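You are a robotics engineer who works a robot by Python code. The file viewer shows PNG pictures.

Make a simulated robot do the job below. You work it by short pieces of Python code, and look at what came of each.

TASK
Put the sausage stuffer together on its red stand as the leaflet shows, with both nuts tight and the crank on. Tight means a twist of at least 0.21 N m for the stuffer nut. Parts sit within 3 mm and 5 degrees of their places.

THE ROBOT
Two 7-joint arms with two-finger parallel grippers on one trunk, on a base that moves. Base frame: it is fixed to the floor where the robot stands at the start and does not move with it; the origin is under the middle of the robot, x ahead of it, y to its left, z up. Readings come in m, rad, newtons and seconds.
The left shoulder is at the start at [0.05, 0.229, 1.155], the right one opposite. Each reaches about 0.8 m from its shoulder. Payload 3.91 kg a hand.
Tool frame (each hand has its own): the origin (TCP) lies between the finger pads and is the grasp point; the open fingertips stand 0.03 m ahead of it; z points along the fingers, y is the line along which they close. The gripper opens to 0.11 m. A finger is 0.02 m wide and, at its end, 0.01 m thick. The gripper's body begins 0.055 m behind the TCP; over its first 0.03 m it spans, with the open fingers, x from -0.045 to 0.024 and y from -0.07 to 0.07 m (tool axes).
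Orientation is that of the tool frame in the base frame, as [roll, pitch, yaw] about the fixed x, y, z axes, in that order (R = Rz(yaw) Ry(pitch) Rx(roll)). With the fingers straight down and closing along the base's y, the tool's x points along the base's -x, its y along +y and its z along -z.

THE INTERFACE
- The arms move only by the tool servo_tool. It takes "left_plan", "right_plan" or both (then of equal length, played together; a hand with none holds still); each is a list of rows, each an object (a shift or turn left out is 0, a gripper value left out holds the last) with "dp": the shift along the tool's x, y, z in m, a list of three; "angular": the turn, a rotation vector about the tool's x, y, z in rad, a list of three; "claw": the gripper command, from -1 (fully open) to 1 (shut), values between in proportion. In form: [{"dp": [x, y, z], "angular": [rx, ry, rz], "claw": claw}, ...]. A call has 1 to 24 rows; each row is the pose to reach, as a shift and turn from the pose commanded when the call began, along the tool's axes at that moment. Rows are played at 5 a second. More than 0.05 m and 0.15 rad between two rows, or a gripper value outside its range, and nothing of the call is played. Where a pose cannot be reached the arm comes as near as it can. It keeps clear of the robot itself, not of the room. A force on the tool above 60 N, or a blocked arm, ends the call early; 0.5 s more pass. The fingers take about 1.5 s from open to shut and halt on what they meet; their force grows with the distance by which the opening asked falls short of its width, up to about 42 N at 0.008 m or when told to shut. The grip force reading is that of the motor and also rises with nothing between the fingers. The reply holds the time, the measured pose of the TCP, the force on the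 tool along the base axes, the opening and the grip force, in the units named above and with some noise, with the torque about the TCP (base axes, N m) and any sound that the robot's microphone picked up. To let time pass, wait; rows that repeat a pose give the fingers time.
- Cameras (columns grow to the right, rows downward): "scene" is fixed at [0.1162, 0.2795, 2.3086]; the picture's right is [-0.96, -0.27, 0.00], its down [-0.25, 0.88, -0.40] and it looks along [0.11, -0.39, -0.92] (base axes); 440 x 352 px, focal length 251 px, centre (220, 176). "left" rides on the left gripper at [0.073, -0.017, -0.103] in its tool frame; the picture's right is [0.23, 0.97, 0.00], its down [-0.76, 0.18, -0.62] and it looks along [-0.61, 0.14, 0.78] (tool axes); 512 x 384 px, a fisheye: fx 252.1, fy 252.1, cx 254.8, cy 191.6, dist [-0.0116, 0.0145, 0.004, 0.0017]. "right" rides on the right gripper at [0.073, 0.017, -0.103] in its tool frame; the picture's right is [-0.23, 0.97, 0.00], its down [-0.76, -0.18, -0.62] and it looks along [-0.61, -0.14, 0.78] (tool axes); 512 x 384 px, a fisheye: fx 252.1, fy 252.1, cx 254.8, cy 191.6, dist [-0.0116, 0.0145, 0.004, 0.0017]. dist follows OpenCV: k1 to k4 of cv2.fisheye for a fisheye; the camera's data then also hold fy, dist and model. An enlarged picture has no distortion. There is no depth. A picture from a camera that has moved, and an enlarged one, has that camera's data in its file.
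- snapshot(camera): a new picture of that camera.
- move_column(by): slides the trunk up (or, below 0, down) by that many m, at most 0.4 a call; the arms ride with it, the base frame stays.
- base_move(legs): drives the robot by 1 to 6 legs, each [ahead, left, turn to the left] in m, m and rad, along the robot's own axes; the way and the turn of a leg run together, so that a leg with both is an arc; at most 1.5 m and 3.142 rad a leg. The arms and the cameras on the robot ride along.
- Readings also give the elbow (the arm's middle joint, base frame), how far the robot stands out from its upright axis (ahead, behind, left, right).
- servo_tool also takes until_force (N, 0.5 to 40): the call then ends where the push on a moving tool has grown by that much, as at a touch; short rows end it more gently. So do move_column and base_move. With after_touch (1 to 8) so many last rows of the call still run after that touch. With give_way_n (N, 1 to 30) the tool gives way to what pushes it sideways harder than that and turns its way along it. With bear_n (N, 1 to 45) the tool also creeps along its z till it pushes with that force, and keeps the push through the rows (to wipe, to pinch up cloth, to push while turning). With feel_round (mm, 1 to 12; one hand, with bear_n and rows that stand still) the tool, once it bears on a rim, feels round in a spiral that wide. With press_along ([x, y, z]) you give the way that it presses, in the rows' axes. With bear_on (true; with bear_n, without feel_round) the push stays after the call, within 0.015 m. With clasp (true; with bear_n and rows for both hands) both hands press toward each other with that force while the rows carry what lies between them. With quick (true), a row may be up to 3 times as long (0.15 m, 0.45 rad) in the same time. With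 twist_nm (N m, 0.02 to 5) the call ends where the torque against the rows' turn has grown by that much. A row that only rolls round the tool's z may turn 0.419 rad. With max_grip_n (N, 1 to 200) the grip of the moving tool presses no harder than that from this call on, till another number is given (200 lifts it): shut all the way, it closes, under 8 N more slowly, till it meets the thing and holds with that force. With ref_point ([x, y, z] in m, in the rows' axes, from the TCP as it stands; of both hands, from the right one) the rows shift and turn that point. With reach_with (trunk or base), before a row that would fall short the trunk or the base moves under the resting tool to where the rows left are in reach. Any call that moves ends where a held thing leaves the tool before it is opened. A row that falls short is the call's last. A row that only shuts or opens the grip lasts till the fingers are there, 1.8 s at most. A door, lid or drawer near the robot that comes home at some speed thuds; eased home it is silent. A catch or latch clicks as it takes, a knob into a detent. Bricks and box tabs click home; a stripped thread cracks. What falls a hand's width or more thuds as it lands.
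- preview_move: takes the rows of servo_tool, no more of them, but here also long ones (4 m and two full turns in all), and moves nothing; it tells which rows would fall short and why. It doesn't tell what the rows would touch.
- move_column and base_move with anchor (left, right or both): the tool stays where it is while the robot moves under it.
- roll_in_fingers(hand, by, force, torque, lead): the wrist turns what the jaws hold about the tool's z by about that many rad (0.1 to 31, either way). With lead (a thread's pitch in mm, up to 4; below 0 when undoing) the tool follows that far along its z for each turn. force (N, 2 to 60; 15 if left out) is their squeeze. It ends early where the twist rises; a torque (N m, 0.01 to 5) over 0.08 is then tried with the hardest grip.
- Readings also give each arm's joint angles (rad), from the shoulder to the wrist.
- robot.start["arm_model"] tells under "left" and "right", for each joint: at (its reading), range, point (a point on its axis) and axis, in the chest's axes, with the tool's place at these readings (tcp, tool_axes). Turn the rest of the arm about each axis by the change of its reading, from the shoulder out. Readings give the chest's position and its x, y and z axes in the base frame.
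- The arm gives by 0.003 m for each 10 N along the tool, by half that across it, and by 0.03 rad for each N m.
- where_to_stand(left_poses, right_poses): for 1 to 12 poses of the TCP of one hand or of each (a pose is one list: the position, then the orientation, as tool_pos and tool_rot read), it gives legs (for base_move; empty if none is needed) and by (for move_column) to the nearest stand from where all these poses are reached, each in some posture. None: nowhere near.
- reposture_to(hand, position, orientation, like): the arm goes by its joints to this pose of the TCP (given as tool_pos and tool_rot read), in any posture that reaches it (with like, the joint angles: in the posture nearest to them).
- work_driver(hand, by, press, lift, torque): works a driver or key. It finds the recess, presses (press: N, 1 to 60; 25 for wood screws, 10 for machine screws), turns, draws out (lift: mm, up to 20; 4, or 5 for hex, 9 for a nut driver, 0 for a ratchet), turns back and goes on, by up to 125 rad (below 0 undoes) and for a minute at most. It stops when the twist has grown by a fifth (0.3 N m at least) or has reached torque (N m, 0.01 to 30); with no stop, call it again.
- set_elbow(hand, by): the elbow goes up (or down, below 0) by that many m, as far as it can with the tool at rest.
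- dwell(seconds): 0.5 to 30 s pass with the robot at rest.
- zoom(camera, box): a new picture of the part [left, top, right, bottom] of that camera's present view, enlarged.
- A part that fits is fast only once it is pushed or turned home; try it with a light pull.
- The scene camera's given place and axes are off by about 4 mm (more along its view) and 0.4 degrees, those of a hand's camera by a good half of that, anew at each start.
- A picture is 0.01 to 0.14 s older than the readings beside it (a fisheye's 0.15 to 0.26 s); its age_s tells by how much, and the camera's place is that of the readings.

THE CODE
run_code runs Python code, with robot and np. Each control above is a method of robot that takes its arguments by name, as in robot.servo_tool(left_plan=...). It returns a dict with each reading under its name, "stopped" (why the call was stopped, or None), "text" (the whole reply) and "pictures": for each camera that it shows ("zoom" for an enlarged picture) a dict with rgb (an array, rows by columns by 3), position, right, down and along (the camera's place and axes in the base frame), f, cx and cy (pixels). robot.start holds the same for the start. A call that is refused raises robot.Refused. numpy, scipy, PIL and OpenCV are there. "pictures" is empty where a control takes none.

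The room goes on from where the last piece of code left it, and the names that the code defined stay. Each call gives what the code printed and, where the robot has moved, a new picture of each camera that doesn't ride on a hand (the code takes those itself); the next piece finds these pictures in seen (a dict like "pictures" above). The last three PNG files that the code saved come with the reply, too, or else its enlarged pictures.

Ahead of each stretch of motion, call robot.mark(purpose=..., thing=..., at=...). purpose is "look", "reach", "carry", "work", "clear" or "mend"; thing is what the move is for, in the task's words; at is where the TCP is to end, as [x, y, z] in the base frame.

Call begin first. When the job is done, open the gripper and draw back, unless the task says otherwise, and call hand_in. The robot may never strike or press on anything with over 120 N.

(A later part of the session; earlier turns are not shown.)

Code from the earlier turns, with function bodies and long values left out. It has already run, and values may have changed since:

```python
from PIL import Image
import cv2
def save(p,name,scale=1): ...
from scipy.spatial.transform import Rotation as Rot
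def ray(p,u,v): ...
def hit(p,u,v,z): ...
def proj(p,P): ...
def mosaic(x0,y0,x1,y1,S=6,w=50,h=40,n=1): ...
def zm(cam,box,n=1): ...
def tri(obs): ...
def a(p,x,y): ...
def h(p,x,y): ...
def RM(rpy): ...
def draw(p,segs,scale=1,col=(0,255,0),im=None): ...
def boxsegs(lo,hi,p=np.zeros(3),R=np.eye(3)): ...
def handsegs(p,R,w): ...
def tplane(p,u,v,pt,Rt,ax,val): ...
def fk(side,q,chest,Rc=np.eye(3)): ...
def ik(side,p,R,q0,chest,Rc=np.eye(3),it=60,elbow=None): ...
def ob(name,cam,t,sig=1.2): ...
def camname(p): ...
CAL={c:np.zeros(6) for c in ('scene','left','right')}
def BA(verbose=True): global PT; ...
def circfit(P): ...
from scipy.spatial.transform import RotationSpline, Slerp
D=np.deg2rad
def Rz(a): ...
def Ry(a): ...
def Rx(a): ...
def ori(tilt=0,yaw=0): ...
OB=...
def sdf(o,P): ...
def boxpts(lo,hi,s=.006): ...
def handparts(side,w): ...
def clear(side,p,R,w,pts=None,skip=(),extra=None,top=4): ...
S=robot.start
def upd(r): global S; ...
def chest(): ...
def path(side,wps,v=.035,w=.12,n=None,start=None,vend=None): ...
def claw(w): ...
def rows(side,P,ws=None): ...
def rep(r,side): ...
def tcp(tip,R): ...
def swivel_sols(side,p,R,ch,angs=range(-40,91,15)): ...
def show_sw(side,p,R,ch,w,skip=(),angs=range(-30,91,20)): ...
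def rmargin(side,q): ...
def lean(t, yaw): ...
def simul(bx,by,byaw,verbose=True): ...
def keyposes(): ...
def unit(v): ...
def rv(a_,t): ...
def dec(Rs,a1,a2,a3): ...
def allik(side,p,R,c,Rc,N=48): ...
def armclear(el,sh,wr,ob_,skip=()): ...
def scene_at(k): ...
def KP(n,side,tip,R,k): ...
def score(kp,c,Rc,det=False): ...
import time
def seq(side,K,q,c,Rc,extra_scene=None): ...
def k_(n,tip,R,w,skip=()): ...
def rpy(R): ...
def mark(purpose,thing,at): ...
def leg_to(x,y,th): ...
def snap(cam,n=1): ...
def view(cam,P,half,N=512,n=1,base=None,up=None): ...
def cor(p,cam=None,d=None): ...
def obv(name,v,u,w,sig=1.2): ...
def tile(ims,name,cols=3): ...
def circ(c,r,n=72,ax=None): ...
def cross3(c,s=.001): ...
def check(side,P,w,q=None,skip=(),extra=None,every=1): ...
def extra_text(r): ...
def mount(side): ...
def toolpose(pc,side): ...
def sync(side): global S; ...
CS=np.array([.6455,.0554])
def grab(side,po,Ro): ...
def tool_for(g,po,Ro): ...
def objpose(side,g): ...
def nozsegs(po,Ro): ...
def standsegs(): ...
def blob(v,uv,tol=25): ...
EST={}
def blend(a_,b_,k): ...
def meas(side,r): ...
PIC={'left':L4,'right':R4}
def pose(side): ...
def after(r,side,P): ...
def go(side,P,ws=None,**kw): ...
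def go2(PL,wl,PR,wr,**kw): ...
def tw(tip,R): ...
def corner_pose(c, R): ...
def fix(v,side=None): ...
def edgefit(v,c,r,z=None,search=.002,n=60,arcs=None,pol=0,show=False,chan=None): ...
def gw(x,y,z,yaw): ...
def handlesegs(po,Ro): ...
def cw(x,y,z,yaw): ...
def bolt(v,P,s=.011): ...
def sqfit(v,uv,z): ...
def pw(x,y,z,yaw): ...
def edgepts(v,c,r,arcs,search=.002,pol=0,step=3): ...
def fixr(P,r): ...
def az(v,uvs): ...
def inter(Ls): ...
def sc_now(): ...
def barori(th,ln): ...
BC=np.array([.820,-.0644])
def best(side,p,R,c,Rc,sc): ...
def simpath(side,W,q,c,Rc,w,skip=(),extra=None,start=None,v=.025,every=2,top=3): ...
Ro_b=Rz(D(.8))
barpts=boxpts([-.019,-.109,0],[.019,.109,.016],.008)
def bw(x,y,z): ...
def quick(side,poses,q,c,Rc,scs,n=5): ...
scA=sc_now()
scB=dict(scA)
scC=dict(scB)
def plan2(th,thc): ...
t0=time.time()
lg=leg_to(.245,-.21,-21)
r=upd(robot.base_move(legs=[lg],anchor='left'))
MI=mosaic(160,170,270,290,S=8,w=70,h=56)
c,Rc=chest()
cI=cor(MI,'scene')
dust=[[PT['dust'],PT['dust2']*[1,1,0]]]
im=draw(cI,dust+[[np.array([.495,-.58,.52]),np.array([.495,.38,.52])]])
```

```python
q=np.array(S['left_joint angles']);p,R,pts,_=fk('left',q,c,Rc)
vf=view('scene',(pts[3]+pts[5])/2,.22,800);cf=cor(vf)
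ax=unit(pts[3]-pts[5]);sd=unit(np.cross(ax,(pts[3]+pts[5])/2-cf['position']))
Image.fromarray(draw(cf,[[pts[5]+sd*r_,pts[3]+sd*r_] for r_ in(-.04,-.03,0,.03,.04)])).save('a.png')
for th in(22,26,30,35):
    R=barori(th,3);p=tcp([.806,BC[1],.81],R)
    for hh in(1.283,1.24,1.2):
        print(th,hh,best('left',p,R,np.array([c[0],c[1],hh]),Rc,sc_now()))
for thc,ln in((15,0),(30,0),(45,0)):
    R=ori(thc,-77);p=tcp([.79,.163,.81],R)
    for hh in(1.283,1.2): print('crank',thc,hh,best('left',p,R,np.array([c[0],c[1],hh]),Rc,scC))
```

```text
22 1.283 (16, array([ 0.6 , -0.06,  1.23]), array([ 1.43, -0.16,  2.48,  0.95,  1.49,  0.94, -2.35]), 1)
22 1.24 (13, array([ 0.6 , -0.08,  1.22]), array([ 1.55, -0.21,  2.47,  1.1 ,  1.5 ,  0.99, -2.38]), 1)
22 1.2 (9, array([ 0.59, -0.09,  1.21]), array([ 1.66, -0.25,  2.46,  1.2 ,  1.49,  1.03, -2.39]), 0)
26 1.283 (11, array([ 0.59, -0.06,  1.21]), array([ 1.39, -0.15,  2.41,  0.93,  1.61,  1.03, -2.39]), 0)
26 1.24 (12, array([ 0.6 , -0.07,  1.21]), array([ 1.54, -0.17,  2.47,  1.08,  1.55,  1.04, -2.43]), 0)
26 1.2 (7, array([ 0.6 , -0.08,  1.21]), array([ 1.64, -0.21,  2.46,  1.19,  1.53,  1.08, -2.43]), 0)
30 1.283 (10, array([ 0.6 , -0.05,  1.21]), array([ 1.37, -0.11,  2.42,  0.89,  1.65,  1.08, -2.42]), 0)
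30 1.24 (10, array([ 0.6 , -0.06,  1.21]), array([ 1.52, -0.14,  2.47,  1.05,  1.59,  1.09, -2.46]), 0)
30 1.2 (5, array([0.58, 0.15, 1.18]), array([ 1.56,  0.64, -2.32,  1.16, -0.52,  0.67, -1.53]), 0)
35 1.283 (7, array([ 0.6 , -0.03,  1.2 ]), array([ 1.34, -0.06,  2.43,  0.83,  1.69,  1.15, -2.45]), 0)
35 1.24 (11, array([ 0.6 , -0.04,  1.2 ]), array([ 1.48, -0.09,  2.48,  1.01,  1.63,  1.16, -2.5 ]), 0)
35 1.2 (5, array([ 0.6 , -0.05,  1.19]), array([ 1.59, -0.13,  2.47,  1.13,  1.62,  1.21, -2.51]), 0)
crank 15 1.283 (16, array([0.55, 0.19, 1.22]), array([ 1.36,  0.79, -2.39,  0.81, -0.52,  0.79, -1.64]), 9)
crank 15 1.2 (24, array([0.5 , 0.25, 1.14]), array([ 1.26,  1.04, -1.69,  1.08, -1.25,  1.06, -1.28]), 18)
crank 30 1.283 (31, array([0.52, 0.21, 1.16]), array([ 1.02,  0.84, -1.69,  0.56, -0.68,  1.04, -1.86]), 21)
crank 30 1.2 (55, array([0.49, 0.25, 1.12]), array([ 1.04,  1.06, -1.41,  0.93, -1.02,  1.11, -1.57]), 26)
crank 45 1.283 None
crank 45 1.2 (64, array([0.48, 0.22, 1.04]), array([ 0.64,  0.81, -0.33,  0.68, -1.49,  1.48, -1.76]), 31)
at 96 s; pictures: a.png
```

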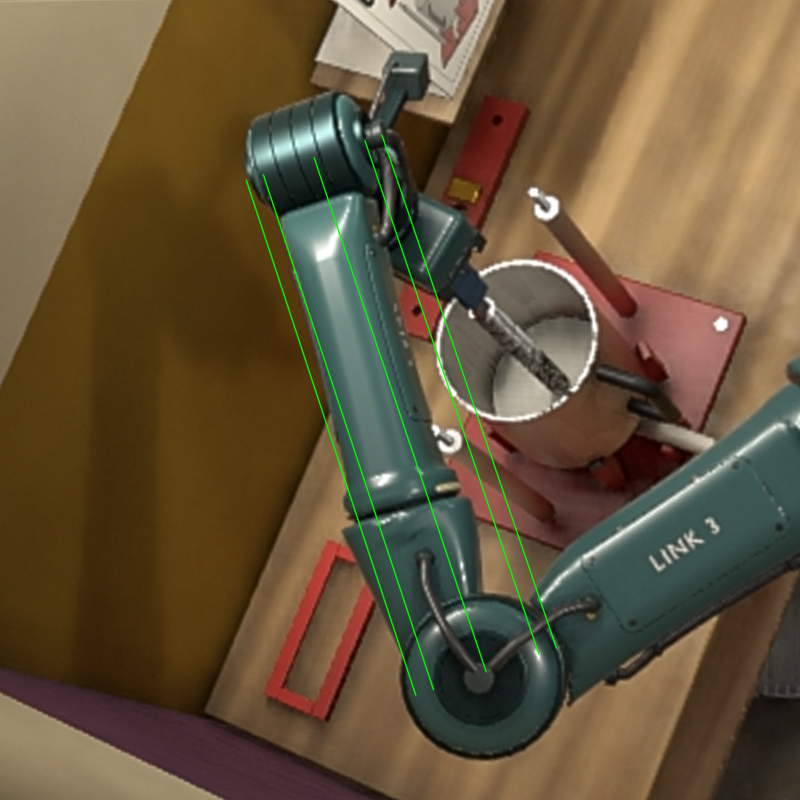

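```python
ax5=unit(pts[4]-pts[5]);print(np.linalg.norm(pts[4]-pts[5]),np.linalg.norm(np.cross(pts[3]-pts[5],ax5)))
Image.fromarray(draw(cf,[[pts[5]+sd*r_,pts[5]+ax5*.27+sd*r_] for r_ in(-.033,0,.033)]+[circ(pts[3],.058,ax=unit(pts[3]-cf['position']))])).save('a.png')
def armpts(pts):
    a5=unit(pts[4]-pts[5]);return {'fore':(pts[5]+np.outer(np.linspace(0.03,.25,23),a5),.033),'elbow':(pts[3][None],.062),'upper':(np.linspace(pts[1],pts[3],15),.045)}
def clear(side,p,R,w,pts=None,skip=(),extra=None,top=4):
    H={k:(p+v[0]@R.T,v[1]) for k,v in handparts(side,w).items()}
    H['wrist']=((p-R[:,2]*.19)[None],.055)
    if pts is not None: H.update(armpts(pts))
    if extra is not None: H['load']=(p+extra@R.T,0)
    out=[]
    for n,o in OB.items():
        if n in skip: continue
        for k,(P,r) in H.items():
            if (k,n) in skip: continue
            out.append((round(float(sdf(o,P).min()-r)*1000),k,n))
    return sorted(out)[:top]
def famA(side,p,R,c,Rc,w=.06):
    r=allik(side,p,R,c,Rc,48)
    if r is None: print('  none');return
    Q,el,mg,sh,wr=r;ok=np.where((mg>.03)&(Q[:,5]>0)&(Q[:,1]<1.9)&(Q[:,2]<-1))[0]
    for i in ok[np.argsort(-Q[ok,2])]:
        pts=fk(side,Q[i],c,Rc)[2];cl=[x for x in clear(side,p,R,w,pts,top=300) if x[1] in('fore','elbow','upper')][:2];print('  ',np.round(Q[i],2),np.round(el[i],3),cl)
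for th in(25,30):
    for hh in(1.27,1.21):
        R=barori(th,3);print(th,hh);famA('left',tcp([.806,BC[1],.81],R),R,np.array([c[0],c[1],hh]),Rc)
```

```text
0.20406206652409845 0.020060274214850803
25 1.27
   [ 0.84  0.58 -1.05  0.98 -1.69  1.08 -1.26] [0.531 0.142 1.099] [(-9, 'fore', 'cyl'), (-5, 'fore', 'postL')]
   [ 0.91  0.61 -1.21  0.98 -1.58  1.02 -1.25] [0.538 0.147 1.113] [(-6, 'fore', 'studL'), (-5, 'fore', 'postL')]
   [ 0.98  0.63 -1.36  0.98 -1.47  0.96 -1.25] [0.546 0.15  1.127] [(-10, 'fore', 'studL'), (1, 'fore', 'postL')]
   [ 1.05  0.63 -1.52  0.98 -1.34  0.89 -1.27] [0.553 0.15  1.142] [(-10, 'fore', 'studL'), (8, 'fore', 'cyl')]
   [ 1.13  0.63 -1.68  0.98 -1.21  0.83 -1.29] [0.561 0.149 1.156] [(-3, 'fore', 'studL'), (13, 'fore', 'spindle')]
   [ 1.2   0.62 -1.84  0.98 -1.07  0.78 -1.33] [0.569 0.145 1.17 ] [(8, 'fore', 'studL'), (14, 'fore', 'spindle')]
   [ 1.27  0.6  -2.    0.98 -0.92  0.72 -1.38] [0.576 0.139 1.184] [(13, 'fore', 'spindle'), (19, 'fore', 'studL')]
   [ 1.34  0.57 -2.15  0.98 -0.76  0.68 -1.44] [0.583 0.131 1.197] [(13, 'fore', 'spindle'), (27, 'fore', 'cyl')]
   [ 1.39  0.53 -2.3   0.98 -0.58  0.64 -1.52] [0.589 0.122 1.209] [(13, 'fore', 'spindle'), (30, 'fore', 'cyl')]
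   [ 1.44  0.49 -2.44  0.98 -0.39  0.61 -1.62] [0.595 0.11  1.219] [(15, 'fore', 'spindle'), (33, 'fore', 'cyl')]
25 1.21
   [ 0.91  0.68 -1.06  1.17 -1.69  1.17 -1.12] [0.532 0.167 1.062] [(-20, 'fore', 'cyl'), (-20, 'fore', 'postL')]
   [ 0.99  0.71 -1.22  1.17 -1.58  1.09 -1.12] [0.54  0.172 1.079] [(-26, 'fore', 'postL'), (-20, 'fore', 'studL')]
   [ 1.08  0.72 -1.39  1.17 -1.47  1.02 -1.12] [0.547 0.175 1.097] [(-25, 'fore', 'studL'), (-23, 'fore', 'postL')]
   [ 1.17  0.73 -1.56  1.17 -1.35  0.95 -1.14] [0.554 0.175 1.116] [(-29, 'fore', 'studL'), (-10, 'fore', 'postL')]
   [ 1.27  0.73 -1.74  1.17 -1.23  0.88 -1.16] [0.562 0.173 1.134] [(-24, 'fore', 'studL'), (3, 'fore', 'postL')]
   [ 1.36  0.71 -1.91  1.17 -1.09  0.81 -1.2 ] [0.569 0.168 1.152] [(-10, 'fore', 'studL'), (15, 'fore', 'cyl')]
   [ 1.44  0.68 -2.07  1.17 -0.95  0.75 -1.26] [0.576 0.16  1.169] [(5, 'fore', 'studL'), (20, 'fore', 'cyl')]
   [ 1.52  0.64 -2.23  1.17 -0.79  0.69 -1.33] [0.583 0.151 1.185] [(19, 'fore', 'studL'), (20, 'fore', 'spindle')]
   [ 1.58  0.59 -2.37  1.17 -0.61  0.65 -1.42] [0.589 0.139 1.199] [(18, 'fore', 'spindle'), (29, 'fore', 'cyl')]
   [ 1.64  0.54 -2.51  1.17 -0.41  0.61 -1.53] [0.595 0.125 1.212] [(18, 'fore', 'spindle'), (32, 'fore', 'cyl')]
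30 1.27
   [ 0.82  0.59 -1.02  0.94 -1.59  1.06 -1.36] [0.527 0.145 1.096] [(-15, 'fore', 'cyl'), (-11, 'fore', 'postL')]
   [ 0.89  0.62 -1.18  0.94 -1.47  1.   -1.37] [0.534 0.15  1.109] [(-14, 'fore', 'postL'), (-12, 'fore', 'studL')]
   [ 0.95  0.63 -1.33  0.94 -1.35  0.94 -1.38] [0.541 0.152 1.123] [(-16, 'fore', 'studL'), (-9, 'fore', 'postL')]
   [ 1.03  0.64 -1.49  0.94 -1.22  0.89 -1.4 ] [0.549 0.153 1.136] [(-18, 'fore', 'studL'), (-1, 'fore', 'postL')]
   [ 1.1   0.64 -1.65  0.94 -1.08  0.83 -1.43] [0.557 0.152 1.15 ] [(-13, 'fore', 'studL'), (8, 'fore', 'cyl')]
   [ 1.17  0.63 -1.81  0.94 -0.93  0.78 -1.48] [0.564 0.149 1.164] [(-4, 'fore', 'studL'), (13, 'fore', 'cyl')]
   [ 1.24  0.61 -1.97  0.94 -0.78  0.73 -1.53] [0.572 0.144 1.177] [(7, 'fore', 'studL'), (17, 'fore', 'cyl')]
   [ 1.3   0.59 -2.12  0.94 -0.61  0.7  -1.6 ] [0.579 0.136 1.189] [(18, 'fore', 'studL'), (19, 'fore', 'spindle')]
   [ 1.36  0.55 -2.27  0.94 -0.43  0.67 -1.69] [0.585 0.128 1.2  ] [(17, 'fore', 'spindle'), (24, 'fore', 'cyl')]
   [ 1.41  0.51 -2.41  0.94 -0.24  0.65 -1.78] [0.591 0.117 1.21 ] [(16, 'fore', 'spindle'), (27, 'fore', 'cyl')]
30 1.21
   [ 0.88  0.69 -1.03  1.14 -1.59  1.14 -1.21] [0.527 0.171 1.058] [(-27, 'fore', 'postL'), (-24, 'fore', 'cyl')]
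   [ 0.96  0.72 -1.19  1.14 -1.48  1.07 -1.22] [0.534 0.176 1.075] [(-31, 'fore', 'postL'), (-26, 'fore', 'studL')]
   [ 1.05  0.74 -1.36  1.14 -1.37  0.99 -1.23] [0.542 0.179 1.093] [(-32, 'fore', 'postL'), (-31, 'fore', 'studL')]
   [ 1.14  0.75 -1.54  1.14 -1.24  0.93 -1.25] [0.549 0.18  1.111] [(-33, 'fore', 'studL'), (-20, 'fore', 'postL')]
   [ 1.24  0.74 -1.71  1.14 -1.11  0.86 -1.29] [0.557 0.178 1.128] [(-32, 'fore', 'studL'), (-8, 'fore', 'postL')]
   [ 1.33  0.73 -1.88  1.14 -0.97  0.8  -1.34] [0.564 0.174 1.145] [(-20, 'fore', 'studL'), (5, 'fore', 'postL')]
   [ 1.41  0.7  -2.05  1.14 -0.81  0.74 -1.4 ] [0.572 0.167 1.162] [(-7, 'fore', 'studL'), (16, 'fore', 'cyl')]
   [ 1.49  0.67 -2.21  1.14 -0.64  0.69 -1.48] [0.579 0.158 1.177] [(7, 'fore', 'studL'), (20, 'fore', 'cyl')]
   [ 1.55  0.62 -2.36  1.14 -0.46  0.66 -1.58] [0.585 0.146 1.191] [(20, 'fore', 'studL'), (23, 'fore', 'cyl')]
   [ 1.61  0.57 -2.5   1.14 -0.26  0.63 -1.69] [0.592 0.133 1.204] [(22, 'fore', 'spindle'), (26, 'fore', 'cyl')]
at 96 s; pictures: a.png
```

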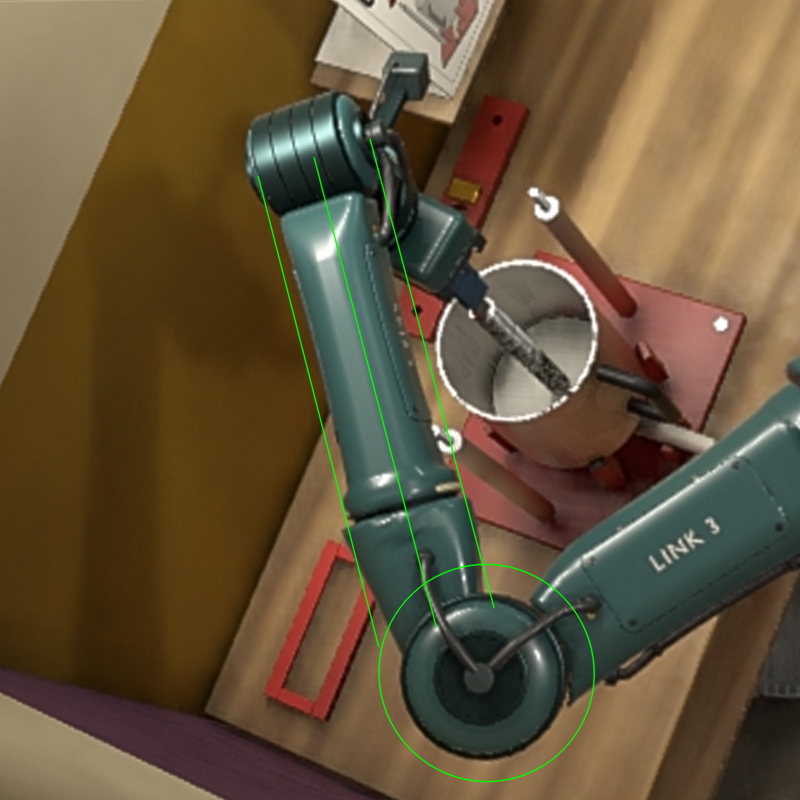

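```python
Rb=barori(29,3);tipB=np.array([.807,BC[1]+.001,.8095])
W1=[tw([.735,.07,1.135],barori(10,1)),tw([.785,.045,1.05],barori(24,3)),tw([.797,.01,.95],Rb)]
q=np.array(S['left_joint angles'])
q1,P1=simpath('left',W1,q,c,Rc,.07);print(np.round(q1,2))
for up in(.045,):
    pts=fk('left',q1,c,Rc)[2]
    Q,el,mg,sh,wr=allik('left',*P1[-1],c,Rc,360);ok=np.where((np.abs(Q-q1).max(1)<1.0)&(mg>0))[0];i=ok[np.argmin(np.abs(el[ok,2]-pts[3][2]-up))];qq=Q[i];print('raised',np.round(qq,2),el[i])
    W2=[tw([.803,-.025,.875],Rb),tw(tipB+[0,.01,.025],Rb),tw(tipB,Rb)]
    q2,P2=simpath('left',W2,qq,c,Rc,.07,skip=['bar','brass'],start=P1[-1],every=1);print(np.round(q2,2))
    Rb0=barori(29,0);pb,_=tw([.80,BC[1],.8095],Rb0);gB0=(Rb0.T@(np.array([.80,BC[1],.80])-pb),Rb0.T@Ro_b);exB=gB0[0]+barpts@gB0[1].T
    W=[bw(.798,-.052,.835),bw(.792,-.033,.872),bw(.785,.03,.95),bw(.772,.06,1.04),bw(.735,.057,1.125),bw(*CS,1.125),bw(*CS,1.052)]
    print('carry');q3,P=simpath('left',W,q2,c,Rc,.038,skip=['bar','brass',('load','table')],extra=exB,start=(pb,Rb0));print(np.round(q3,2))
```

```text
0 [0.664 0.06  1.178] e0 m0.24 j6 [0.47 0.28 1.3 ] [(40, 'finger', 'spindle'), (68, 'elbow', 'wallL'), (85, 'upper', 'wallL')] (68, 'elbow', 'wallL')
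2 [0.711 0.073 1.172] e0 m0.31 j6 [0.48 0.27 1.3 ] [(36, 'finger', 'spindle'), (74, 'elbow', 'wallL'), (81, 'cam', 'leaf')] (74, 'elbow', 'wallL')
4 [0.745 0.074 1.157] e0 m0.41 j6 [0.49 0.27 1.29] [(51, 'finger', 'spindle'), (64, 'body', 'wall'), (65, 'finger', 'wall')] (81, 'elbow', 'wallL')
6 [0.771 0.066 1.115] e0 m0.58 j6 [0.5  0.26 1.27] [(39, 'body', 'wall'), (40, 'finger', 'wall'), (45, 'wrist', 'wall')] (86, 'elbow', 'wallL')
8 [0.785 0.055 1.068] e0 m0.73 j6 [0.5  0.26 1.26] [(26, 'body', 'wall'), (26, 'finger', 'wall'), (33, 'wrist', 'wall')] (81, 'fore', 'wall')
10 [0.792 0.042 1.024] e0 m0.83 j6 [0.51 0.25 1.24] [(18, 'body', 'wall'), (19, 'finger', 'wall'), (26, 'wrist', 'wall')] (74, 'fore', 'wall')
12 [0.795 0.027 0.983] e0 m0.92 j6 [0.52 0.24 1.22] [(15, 'body', 'wall'), (15, 'finger', 'wall'), (23, 'wrist', 'wall')] (70, 'fore', 'studL')
13 [0.795 0.025 0.976] e0 m0.94 j6 [0.52 0.24 1.22] [(15, 'body', 'wall'), (15, 'finger', 'wall'), (23, 'wrist', 'wall')] (64, 'fore', 'studL')
[ 1.29  0.98 -1.56  1.31 -1.19  1.07 -1.26]
raised [ 1.58  0.95 -2.01  1.31 -0.91  0.92 -1.36] [0.5331 0.2276 1.2621]
0 [0.796 0.021 0.967] e0 m0.55 j3 [0.54 0.22 1.26] [(15, 'body', 'wall'), (15, 'finger', 'wall'), (22, 'wrist', 'wall')] (68, 'fore', 'wall')
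1 [0.798 0.013 0.946] e0 m0.56 j3 [0.54 0.21 1.25] [(13, 'body', 'wall'), (13, 'finger', 'wall'), (20, 'wrist', 'wall')] (62, 'fore', 'studL')
2 [0.799 0.002 0.923] e0 m0.56 j3 [0.55 0.2  1.24] [(11, 'body', 'wall'), (11, 'finger', 'wall'), (18, 'wrist', 'wall')] (48, 'fore', 'studL')
3 [ 0.801 -0.01   0.902] e0 m0.57 j3 [0.56 0.19 1.22] [(9, 'body', 'wall'), (9, 'finger', 'wall'), (17, 'wrist', 'wall')] (36, 'fore', 'studL')
4 [ 0.804 -0.025  0.882] e0 m0.58 j3 [0.56 0.18 1.21] [(7, 'body', 'wall'), (7, 'finger', 'wall'), (12, 'cam', 'shelf')] (26, 'fore', 'studL')
5 [ 0.805 -0.039  0.861] e0 m0.59 j3 [0.57 0.16 1.19] [(5, 'body', 'wall'), (5, 'finger', 'wall'), (11, 'cam', 'shelf')] (18, 'fore', 'studL')
6 [ 0.805 -0.046  0.843] e0 m0.60 j3 [0.57 0.15 1.18] [(5, 'body', 'wall'), (5, 'finger', 'wall'), (10, 'fore', 'studL')] (10, 'fore', 'studL')
7 [ 0.805 -0.049  0.836] e0 m0.61 j3 [0.57 0.14 1.18] [(5, 'body', 'wall'), (5, 'finger', 'wall'), (7, 'fore', 'studL')] (7, 'fore', 'studL')
[ 1.24  0.61 -1.95  0.95 -0.82  0.74 -1.5 ]
carry
0 [ 0.8   -0.047  0.845] e0 m0.60 j3 [0.57 0.15 1.18] [(9, 'body', 'wall'), (10, 'wrist', 'wall'), (13, 'fore', 'studL')] (13, 'fore', 'studL')
2 [ 0.795 -0.029  0.889] e0 m0.57 j3 [0.57 0.18 1.21] [(8, 'cam', 'shelf'), (12, 'load', 'knob'), (13, 'body', 'wall')] (32, 'fore', 'studL')
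4 [ 0.79  -0.002  0.929] e0 m0.55 j3 [0.55 0.2  1.24] [(18, 'body', 'wall'), (20, 'wrist', 'wall'), (28, 'body', 'cyl')] (53, 'fore', 'studL')
6 [0.787 0.032 0.967] e0 m0.55 j3 [0.53 0.23 1.26] [(21, 'body', 'wall'), (23, 'wrist', 'wall'), (26, 'body', 'cyl')] (69, 'fore', 'wall')
8 [0.782 0.056 1.009] e0 m0.55 j3 [0.52 0.25 1.28] [(26, 'body', 'wall'), (27, 'wrist', 'wall'), (36, 'load', 'shelf')] (75, 'fore', 'wall')
10 [0.776 0.073 1.057] e0 m0.55 j3 [0.5  0.26 1.29] [(23, 'load', 'shelf'), (33, 'body', 'wall'), (34, 'wrist', 'wall')] (83, 'fore', 'wall')
12 [0.764 0.074 1.109] e0 m0.57 j3 [0.48 0.27 1.31] [(36, 'load', 'shelf'), (44, 'body', 'wall'), (45, 'load', 'leaf')] (79, 'elbow', 'wallL')
14 [0.742 0.072 1.157] e0 m0.60 j3 [0.46 0.28 1.32] [(44, 'load', 'leaf'), (62, 'finger', 'spindle'), (66, 'body', 'wall')] (68, 'elbow', 'wallL')
16 [0.696 0.071 1.161] e0 m0.60 j3 [0.43 0.3  1.3 ] [(25, 'finger', 'spindle'), (27, 'load', 'spindle'), (48, 'elbow', 'wallL')] (48, 'elbow', 'wallL')
18 [0.646 0.07  1.161] e0 m0.56 j4 [0.39 0.32 1.29] [(16, 'load', 'spindle'), (24, 'finger', 'spindle'), (32, 'elbow', 'wallL')] (32, 'elbow', 'wallL')
20 [0.645 0.07  1.126] e0 m0.54 j4 [0.39 0.32 1.28] [(-5, 'load', 'spindle'), (7, 'load', 'studL'), (7, 'load', 'studR')] (31, 'elbow', 'wallL')
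22 [0.645 0.07  1.088] e0 m0.50 j3 [0.39 0.32 1.28] [(-5, 'load', 'spindle'), (0, 'load', 'postL'), (0, 'load', 'postR')] (31, 'elbow', 'wallL')
[ 2.    1.5  -2.07  1.97 -1.14  1.21 -1.04]
at 96 s; pictures: none, as the robot has not moved
```

```python
PL=path('left',W1,v=.025);PL+=[PL[-1]]
mark('reach','crossbar',tcp(tipB,Rb))
go('left',PL,list(np.interp(range(len(PL)),[0,6],[.046,.07])))
pc=PIC['left'];p,R=pose('left')
vb1=view('left',[.83,-.06,.82],.07,900,base=pc,n=2);fb=fix(vb1)
def barsegs(po,Ro): return [[po+Ro@np.array(x) for x in s] for s in boxsegs([-.019,-.109,0],[.019,.109,.016])]+[po+circ([0,y,.016],r_)@Ro.T for y,r_ in((0,.01),(.09,.0045),(-.09,.0045))]
im=draw(fb,barsegs(np.array([*BC,.801]),Ro_b));draw(fb,[[[.863,-.2,.8],[.863,.1,.8]]]+handsegs(p,R,.07)[:24],col=(0,255,255),im=im)
tile([im,cv2.resize(pc['rgb'],(1200,900))[:,100:1100]],'a.png',2)
```

```text
t 99.3 stopped None pos [0.7972 0.0244 0.9762] rot [-3.082, -0.504, -1.584] F [-0.1, -0.6, -0.7] T [0.0, -0.01, -0.01] w 0.0697 grip 0.0 elb [0.5207, 0.2318, 1.2147] q [1.255, 0.972, -1.499, 1.292, -1.216, 1.091, -1.26] chest [0.2166, -0.1996, 1.2729]
  >> ["left joints allow a turn about the tool's z of: [1.745, -4.363]", 'stops so far: 1']
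   left meas-aim mm [ 1.6 -0.3  0.9] mrad [0.8 0.3 1. ]
at 99 s; pictures: scene, a.png
```

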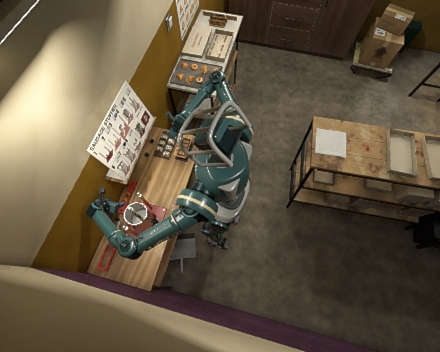

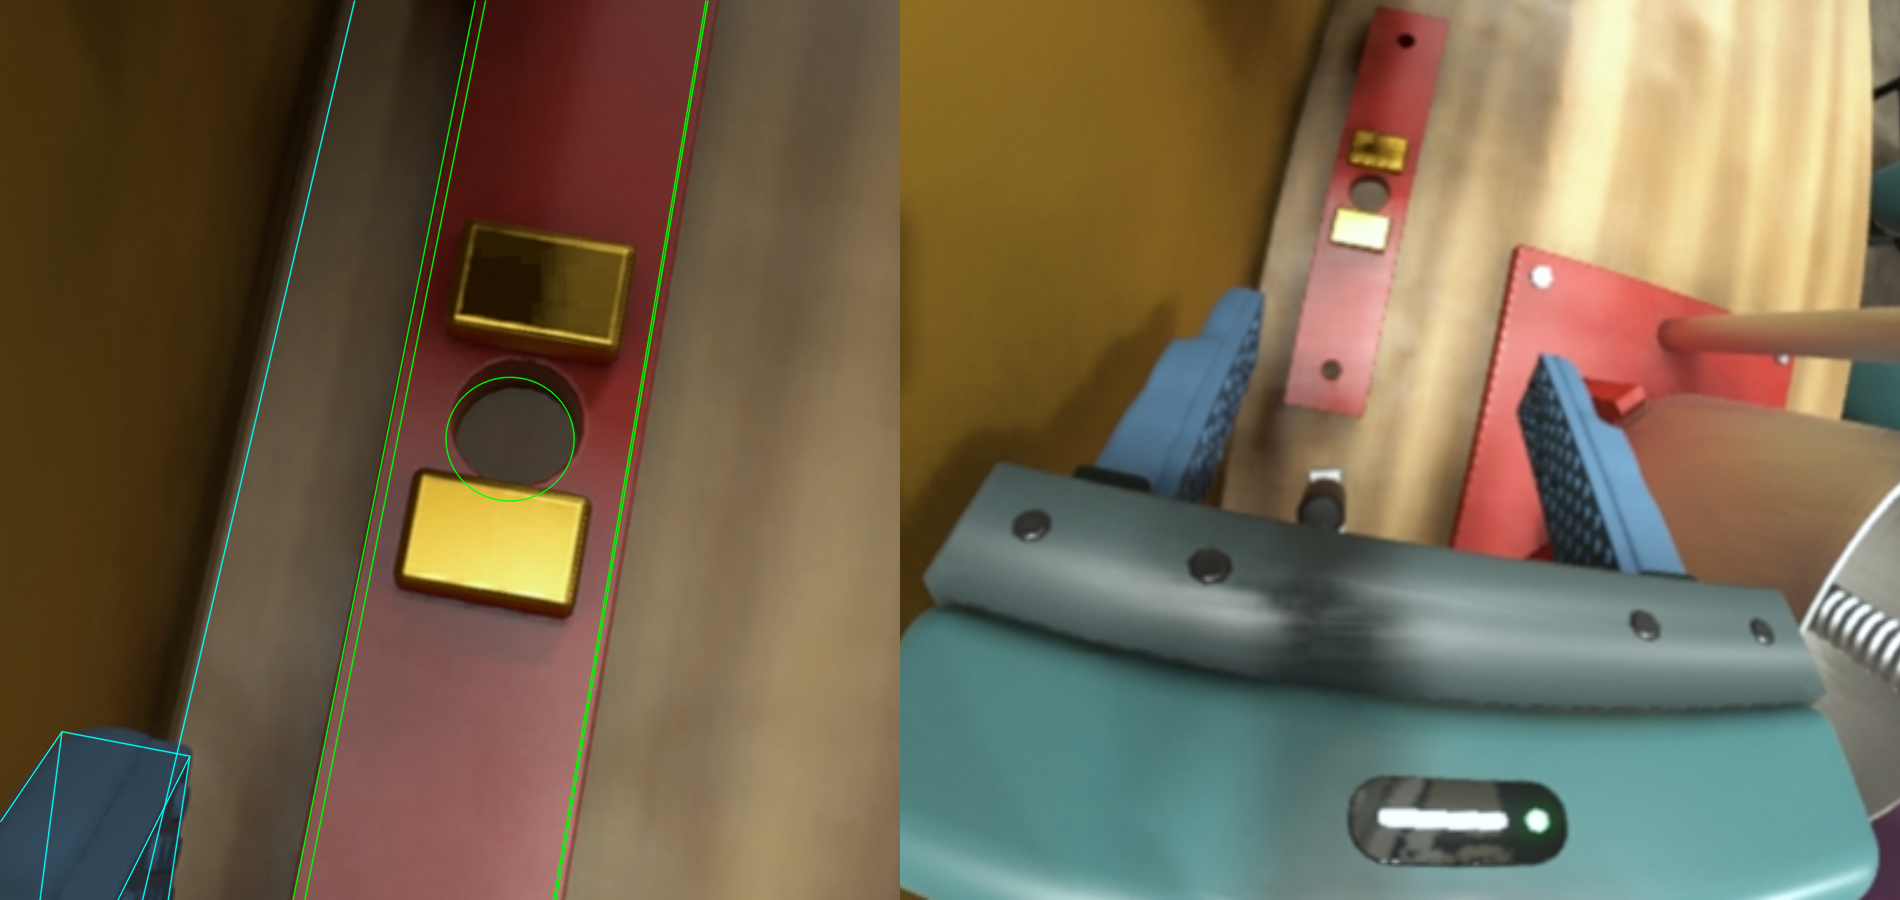

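```python
CAL['left']=CAL['left'].copy();CAL['left'][3:]+=mount('left')[0].T@np.array([-.0017,-.0012,0])
CAL['right']=CAL['right'].copy();CAL['right'][3:]+=mount('right')[0].T@np.array([0,-.0007,0])
fb=fix(vb1);print('centre hole',edgefit(fb,[*BC,.817],.0103,search=.002,arcs=[(170,370)]))
vL=view('left',[.8188,.0258,.817],.02,450,base=pc);vR=view('left',[.8213,-.1546,.817],.02,450,base=pc)
for x,k in((vL,'barL'),(vR,'barR')): print(k,edgefit(fix(x),PT[k],.0045,search=.002),PT[k])
print('wall foot',hit(fb,338,0,.80),hit(fb,168,740,.80))
vfs=[view('left',p+R@[0,s*.037,.022],.018,450,base=pc) for s in(-1,1)]
tile([draw(fix(x),handsegs(p,R,.07)[:24]) for x in vfs]+[draw(fix(x),barsegs(np.array([*BC,.801]),Ro_b)) for x in(vL,vR)],'a.png',4)
q=np.array(S['left_joint angles']);c,Rc=chest()
Q,el,mg,sh,wr=allik('left',p,R,c,Rc,360);ok=np.where((np.abs(Q-q).max(1)<1.2)&(mg>0))[0];i=ok[np.argmin(np.abs(Q[ok,2]+2.3))];print(Q[i],el[i],S['left_elbow'])
```

```text
centre hole (array([ 0.8205, -0.0654]), np.float64(0.01037), np.float64(4e-05), 43)
barL (array([0.8195, 0.024 ]), np.float64(0.00493), np.float64(0.00014), 52) [0.8188 0.0258 0.8173]
barR (array([ 0.8213, -0.1547]), np.float64(0.00497), np.float64(5e-05), 59) [ 0.8213 -0.1546  0.8173]
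wall foot [ 0.8669 -0.1398  0.8   ] [ 0.8659 -0.0079  0.8   ]
[ 1.7306  0.8694 -2.3046  1.2899 -0.6717  0.8314 -1.4861] [0.5439 0.2115 1.2933] [0.5207, 0.2318, 1.2147]
at 99 s; pictures: a.png
```

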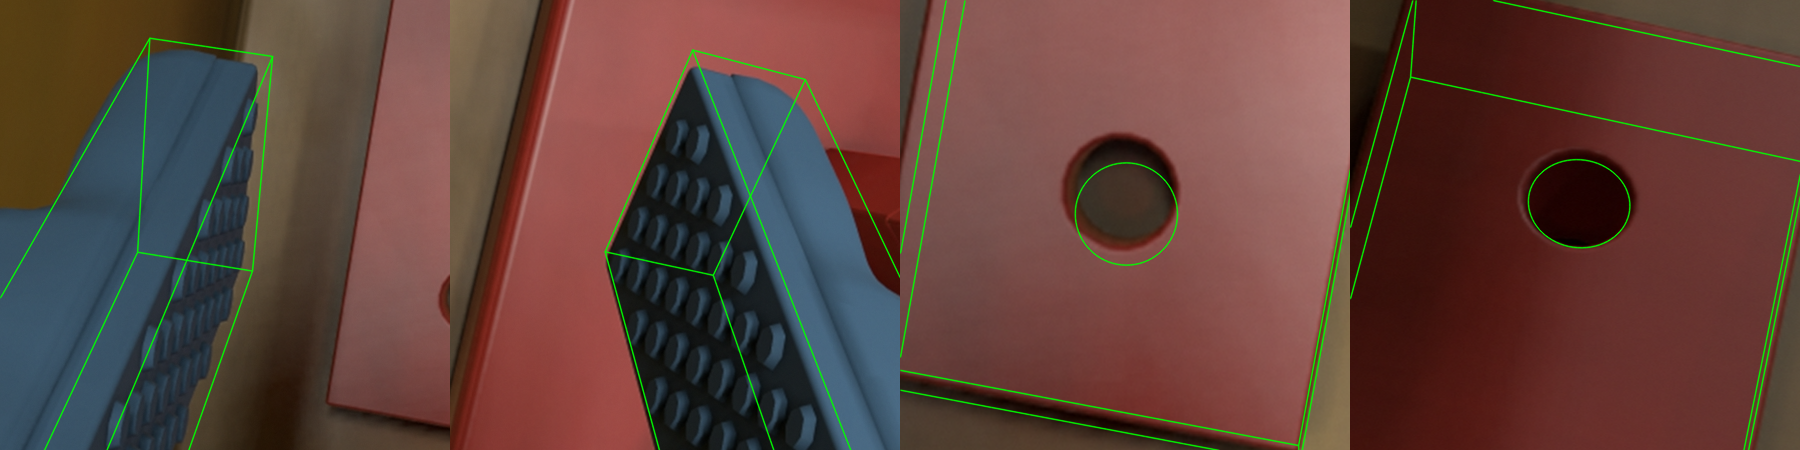

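```python
BC=np.array([.8205,-.0653]);OB['wall']=('b',[.865,-2,0],[1.2,1,3])
r=upd(robot.set_elbow(hand='left',by=.075));rep(r,'left');extra_text(r);after(r,'left',None)
tipB=np.array([.808,BC[1]+.001,.809]);c,Rc=chest()
W2=[tw([.803,-.025,.875],Rb),tw(tipB+[0,.01,.025],Rb),tw(tipB,Rb)]
q2,P2=simpath('left',W2,np.array(S['left_joint angles']),c,Rc,.072,skip=['bar','brass'],every=1);print(np.round(q2,2))
```

```text
t 100.8 stopped None pos [0.7974 0.0246 0.9765] rot [-3.08, -0.504, -1.588] F [0.3, 0.2, 0.4] T [-0.02, -0.02, -0.02] w 0.0697 grip 0.1 elb [0.5408, 0.2109, 1.2947] q [1.73, 0.874, -2.293, 1.292, -0.686, 0.838, -1.478] chest [0.2175, -0.1992, 1.2732]
  >> ['stops so far: 1']
   left meas-aim mm [1.2 0.  0.9] mrad [ 0.6 -1.5 -0.8]
0 [0.797 0.021 0.967] e0 m0.28 j3 [0.55 0.21 1.29] [(15, 'finger', 'wall'), (16, 'body', 'wall'), (23, 'wrist', 'wall')] (68, 'fore', 'wall')
1 [0.798 0.013 0.946] e0 m0.29 j3 [0.55 0.2  1.28] [(14, 'finger', 'wall'), (15, 'body', 'wall'), (22, 'wrist', 'wall')] (66, 'fore', 'wall')
2 [0.8   0.002 0.923] e0 m0.31 j3 [0.56 0.19 1.26] [(12, 'finger', 'wall'), (13, 'body', 'wall'), (20, 'wrist', 'wall')] (61, 'fore', 'studL')
3 [ 0.801 -0.01   0.902] e0 m0.33 j3 [0.57 0.18 1.25] [(10, 'finger', 'wall'), (11, 'body', 'wall'), (19, 'wrist', 'wall')] (50, 'fore', 'studL')
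4 [ 0.804 -0.025  0.881] e0 m0.35 j3 [0.58 0.16 1.23] [(7, 'finger', 'wall'), (8, 'body', 'wall'), (12, 'cam', 'shelf')] (41, 'fore', 'studL')
5 [ 0.806 -0.039  0.861] e0 m0.37 j3 [0.58 0.14 1.21] [(5, 'finger', 'wall'), (6, 'body', 'wall'), (11, 'cam', 'shelf')] (30, 'fore', 'spindle')
6 [ 0.806 -0.047  0.842] e0 m0.39 j3 [0.58 0.13 1.2 ] [(5, 'finger', 'wall'), (6, 'body', 'wall'), (14, 'wrist', 'wall')] (19, 'fore', 'spindle')
7 [ 0.806 -0.05   0.835] e0 m0.40 j3 [0.58 0.13 1.19] [(5, 'finger', 'wall'), (6, 'body', 'wall'), (14, 'wrist', 'wall')] (15, 'fore', 'spindle')
[ 1.31  0.56 -2.17  0.92 -0.57  0.69 -1.62]
at 101 s; pictures: scene
```

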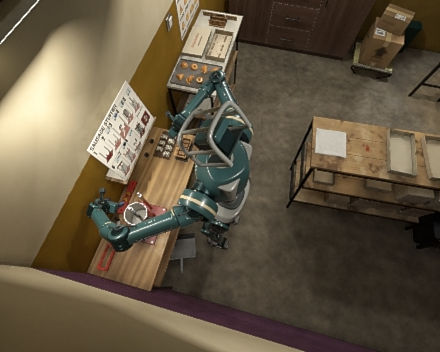

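```python
tipB=np.array([.8075,BC[1]+.001,.809])
PL=path('left',[tw([.802,-.02,.885],Rb),tw(tipB+[-.001,.016,.036],Rb)],v=.022);PL+=[PL[-1]]
go('left',PL,.072)
pc=PIC['left'];p,R=pose('left');c,Rc=chest()
vb1=view('left',[.82,-.06,.82],.06,900,base=pc);fb=fix(vb1);print('centre hole',edgefit(fb,[*BC,.816],.0103,search=.002,arcs=[(170,370)]))
im=draw(fb,barsegs(np.array([*BC,.80]),Ro_b));draw(fb,[[[.865,-.2,.8],[.865,.1,.8]]]+handsegs(p,R,.072)[:24],col=(0,255,255),im=im)
tile([im,view('scene',[.72,.04,1.05],.17,900)],'a.png',2)
q2,P2=simpath('left',[tw(tipB,Rb)],np.array(S['left_joint angles']),c,Rc,.072,skip=['bar','brass'],every=1)
```

```text
t 102.7 stopped None pos [ 0.8037 -0.0355  0.8698] rot [-3.085, -0.504, -1.586] F [-0.4, 0.3, -0.7] T [0.0, -0.02, -0.01] w 0.0716 grip 0.1 elb [0.5716, 0.1583, 1.209] q [1.375, 0.674, -2.098, 1.056, -0.728, 0.731, -1.503] chest [0.2171, -0.1997, 1.2702]
  >> ["left joints allow a turn about the tool's z of: [1.571, -4.712]", 'stops so far: 1']
   left meas-aim mm [-1.8 -0.8 -1.7] mrad [ 1.6  4.  -2.5]
centre hole (array([ 0.8222, -0.0642]), np.float64(0.01046), np.float64(5e-05), 46)
0 [ 0.805 -0.037  0.865] e0 m0.47 j3 [0.57 0.16 1.21] [(7, 'finger', 'wall'), (8, 'body', 'wall'), (10, 'cam', 'shelf')] (27, 'fore', 'studL')
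1 [ 0.805 -0.043  0.851] e0 m0.49 j3 [0.57 0.15 1.2 ] [(7, 'body', 'wall'), (7, 'finger', 'wall'), (15, 'wrist', 'wall')] (21, 'fore', 'studL')
2 [ 0.806 -0.048  0.84 ] e0 m0.50 j3 [0.58 0.14 1.19] [(6, 'finger', 'wall'), (7, 'body', 'wall'), (14, 'wrist', 'wall')] (17, 'fore', 'studL')
3 [ 0.806 -0.05   0.835] e0 m0.50 j3 [0.58 0.14 1.18] [(6, 'finger', 'wall'), (7, 'body', 'wall'), (14, 'wrist', 'wall')] (16, 'fore', 'spindle')
at 103 s; pictures: scene, a.png
```

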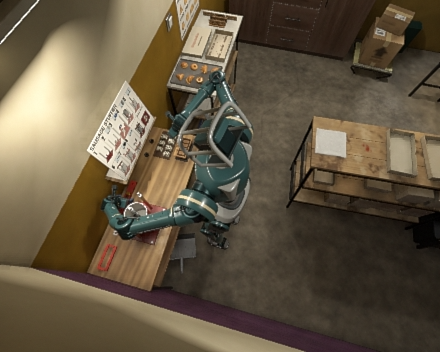

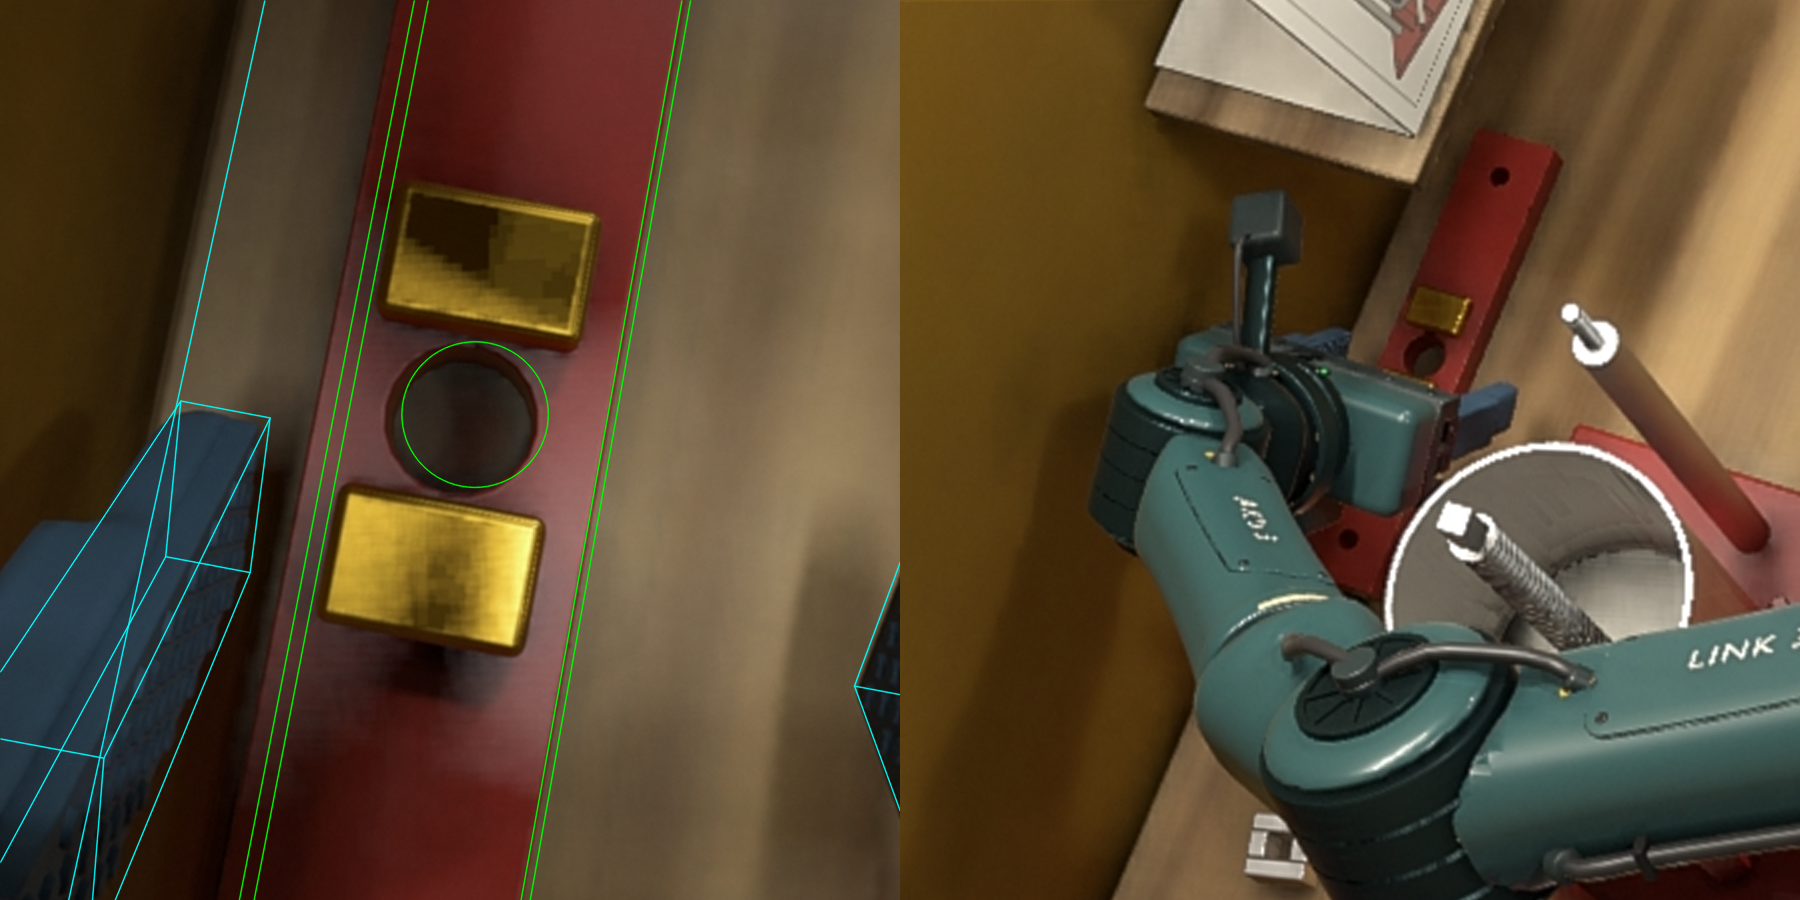

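```python
BC=np.array([.8222,-.0642]);tipB=np.array([.8102,BC[1]+.001,.8085])
PL=path('left',[tw(tipB+[0,.007,.018],Rb),tw(tipB,Rb)],n=8)
go('left',PL,.072,until_force=4)
pc=PIC['left'];p,R=pose('left');c,Rc=chest();print('tip',p+R[:,2]*.03)
vb1=view('left',[.81,-.064,.815],.06,900,base=pc);fb=fix(vb1);print('centre hole',edgefit(fb,[*BC,.816],.0103,search=.002,arcs=[(170,370)]))
im=draw(fb,barsegs(np.array([*BC,.80]),Ro_b));draw(fb,[[[.865,-.2,.8],[.865,.1,.8]]]+handsegs(p,R,.072)[:24],col=(0,255,255),im=im)
tile([im,view('scene',[.72,.04,1.05],.17,900)],'a.png',2)
print(clear('left',p,R,.072,fk('left',np.array(S['left_joint angles']),c,Rc)[2],skip=['bar','brass','wall','table']))
```

```text
t 105.0 stopped None pos [ 0.8095 -0.0495  0.8338] rot [-3.085, -0.504, -1.586] F [0.3, -0.8, 0.3] T [0.01, 0.0, 0.0] w 0.0716 grip 0.1 elb [0.5759, 0.1346, 1.1809] q [1.267, 0.578, -2.047, 0.901, -0.702, 0.737, -1.564] chest [0.2171, -0.1997, 1.2702]
  >> ["left joints allow a turn about the tool's z of: [1.571, -4.887]", 'stops so far: 1']
   left meas-aim mm [ 0.4 -0.6 -0.6] mrad [ 1.4  3.5 -1.9]
tip [ 0.8103 -0.0634  0.8083]
centre hole (array([ 0.8208, -0.0651]), np.float64(0.01043), np.float64(4e-05), 40)
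[(16, 'fore', 'spindle'), (16, 'fore', 'studL'), (19, 'finger', 'plate'), (21, 'fore', 'cyl')]
at 105 s; pictures: scene, a.png
```

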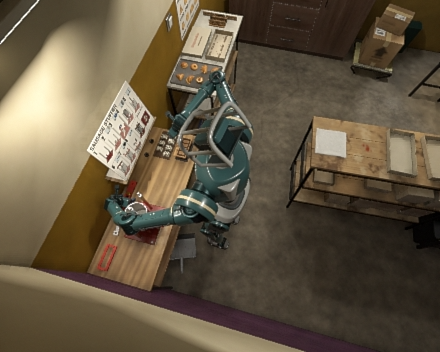

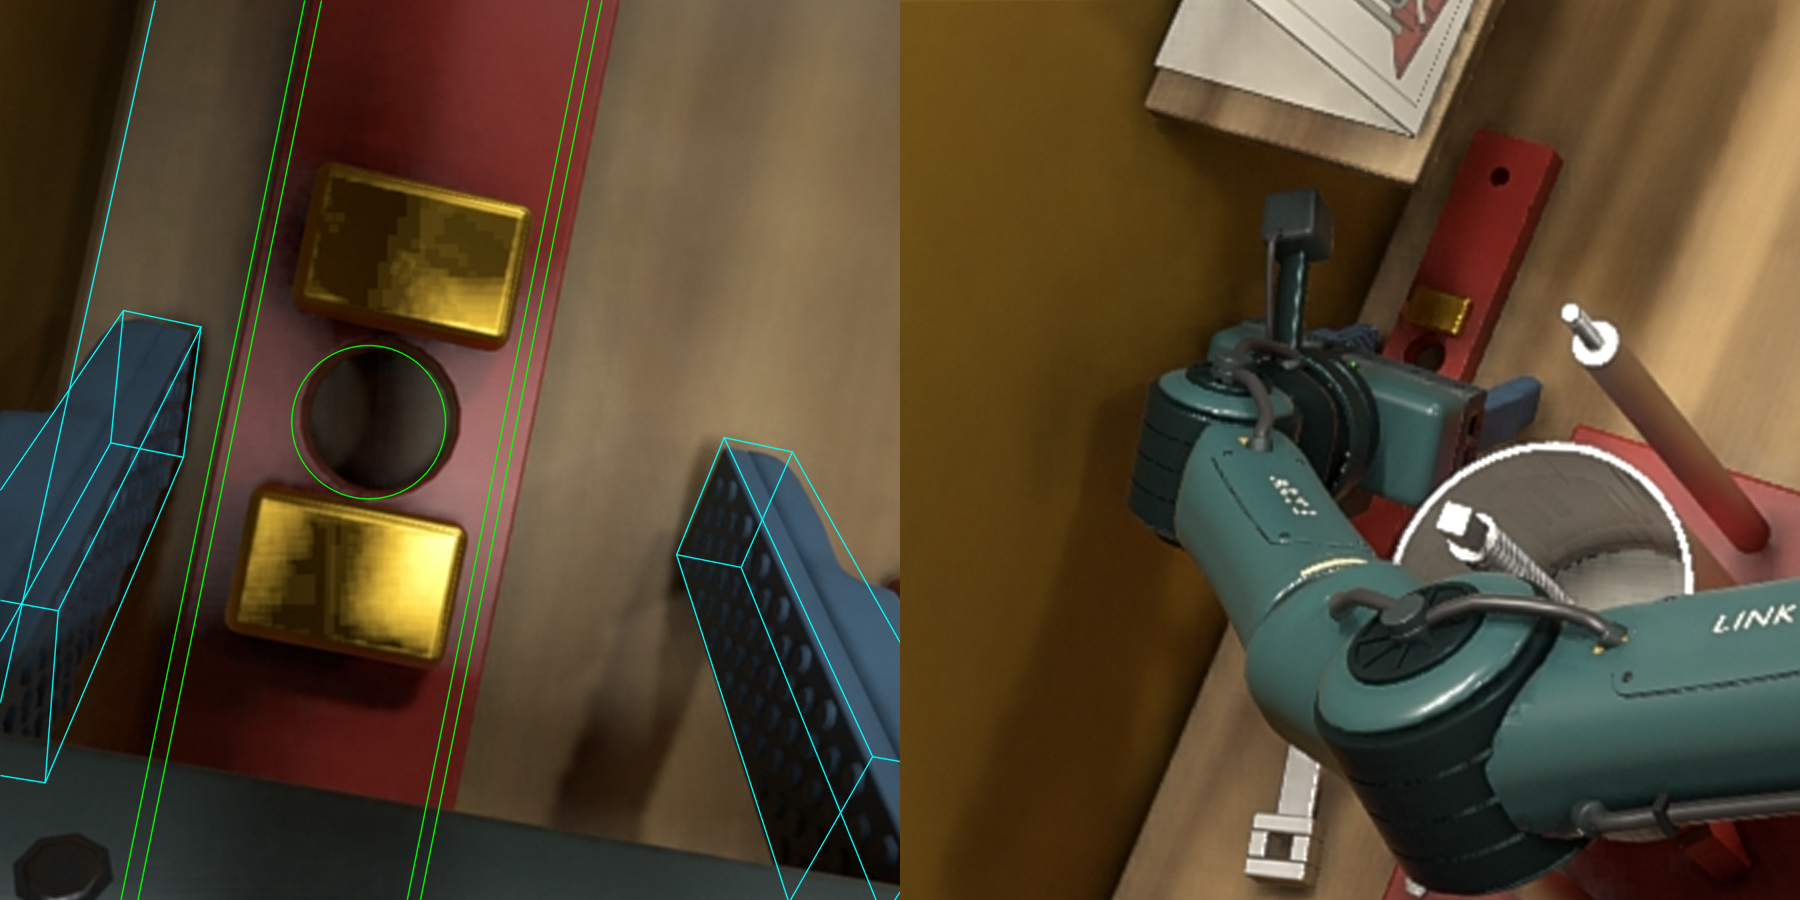

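```python
Rb0=barori(29,0);tipB=np.array([.805,-.0672,.8072])
PL=path('left',[tw(tipB,Rb0)],n=4);PL+=[PL[-1]]*2
go('left',PL,[.068,.062,.056,.05,.045,.043,0][:4]+[.044,0])
pc=PIC['left'];p,R=pose('left');c,Rc=chest();print('tip',p+R[:,2]*.03)
def barpose(pc,guess,zt,rightonly=False):
    out=[];vs=[]
    for y,r_,arc in((0,.0104,[(170,370)]),(-.09,.005,None)):
        g=np.array(guess)+[0,y,0];v=view('left',g,.025,450,base=pc);f_=fix(v)
        e=edgefit(f_,g,r_,search=.0035,arcs=arc);e=edgefit(f_,[*e[0],zt],r_,search=.0015,arcs=arc);print(y,e);out.append(e[0]);vs.append(draw(f_,[circ([*e[0],zt],e[1])]))
    d=out[0]-out[1];return out[0],np.degrees(np.arctan2(-d[0],d[1])),np.linalg.norm(d),vs
bc,by_,bl,vs=barpose(pc,[.805,-.0651,.816],.816);print(bc,by_,bl)
tile(vs+[view('left',[.805,-.064,.815],.05,450,base=pc)['rgb']],'a.png',3)
```

```text
t 107.1 stopped None pos [ 0.8023 -0.0524  0.833 ] rot [-3.136, -0.51, -1.561] F [1.5, 0.1, 0.1] T [0.04, 0.04, 0.08] w 0.0398 grip 41.8 elb [0.5761, 0.1321, 1.1784] q [1.26, 0.564, -2.044, 0.876, -0.689, 0.778, -1.552] chest [0.217, -0.1998, 1.2702]
  >> ["left joints allow a turn about the tool's z of: [1.571, -4.712]", 'stops so far: 1']
   left meas-aim mm [-2.   0.1 -0.6] mrad [-3.  -5.1 -0. ]
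tip [ 0.8044 -0.0672  0.807 ]
0 (array([ 0.8049, -0.0667]), np.float64(0.01053), np.float64(4e-05), 45)
-0.09 (array([ 0.8055, -0.1566]), np.float64(0.00509), np.float64(4e-05), 55)
[ 0.8049 -0.0667] 0.4192799420193023 0.08995142306006661
at 107 s; pictures: scene, a.png
```

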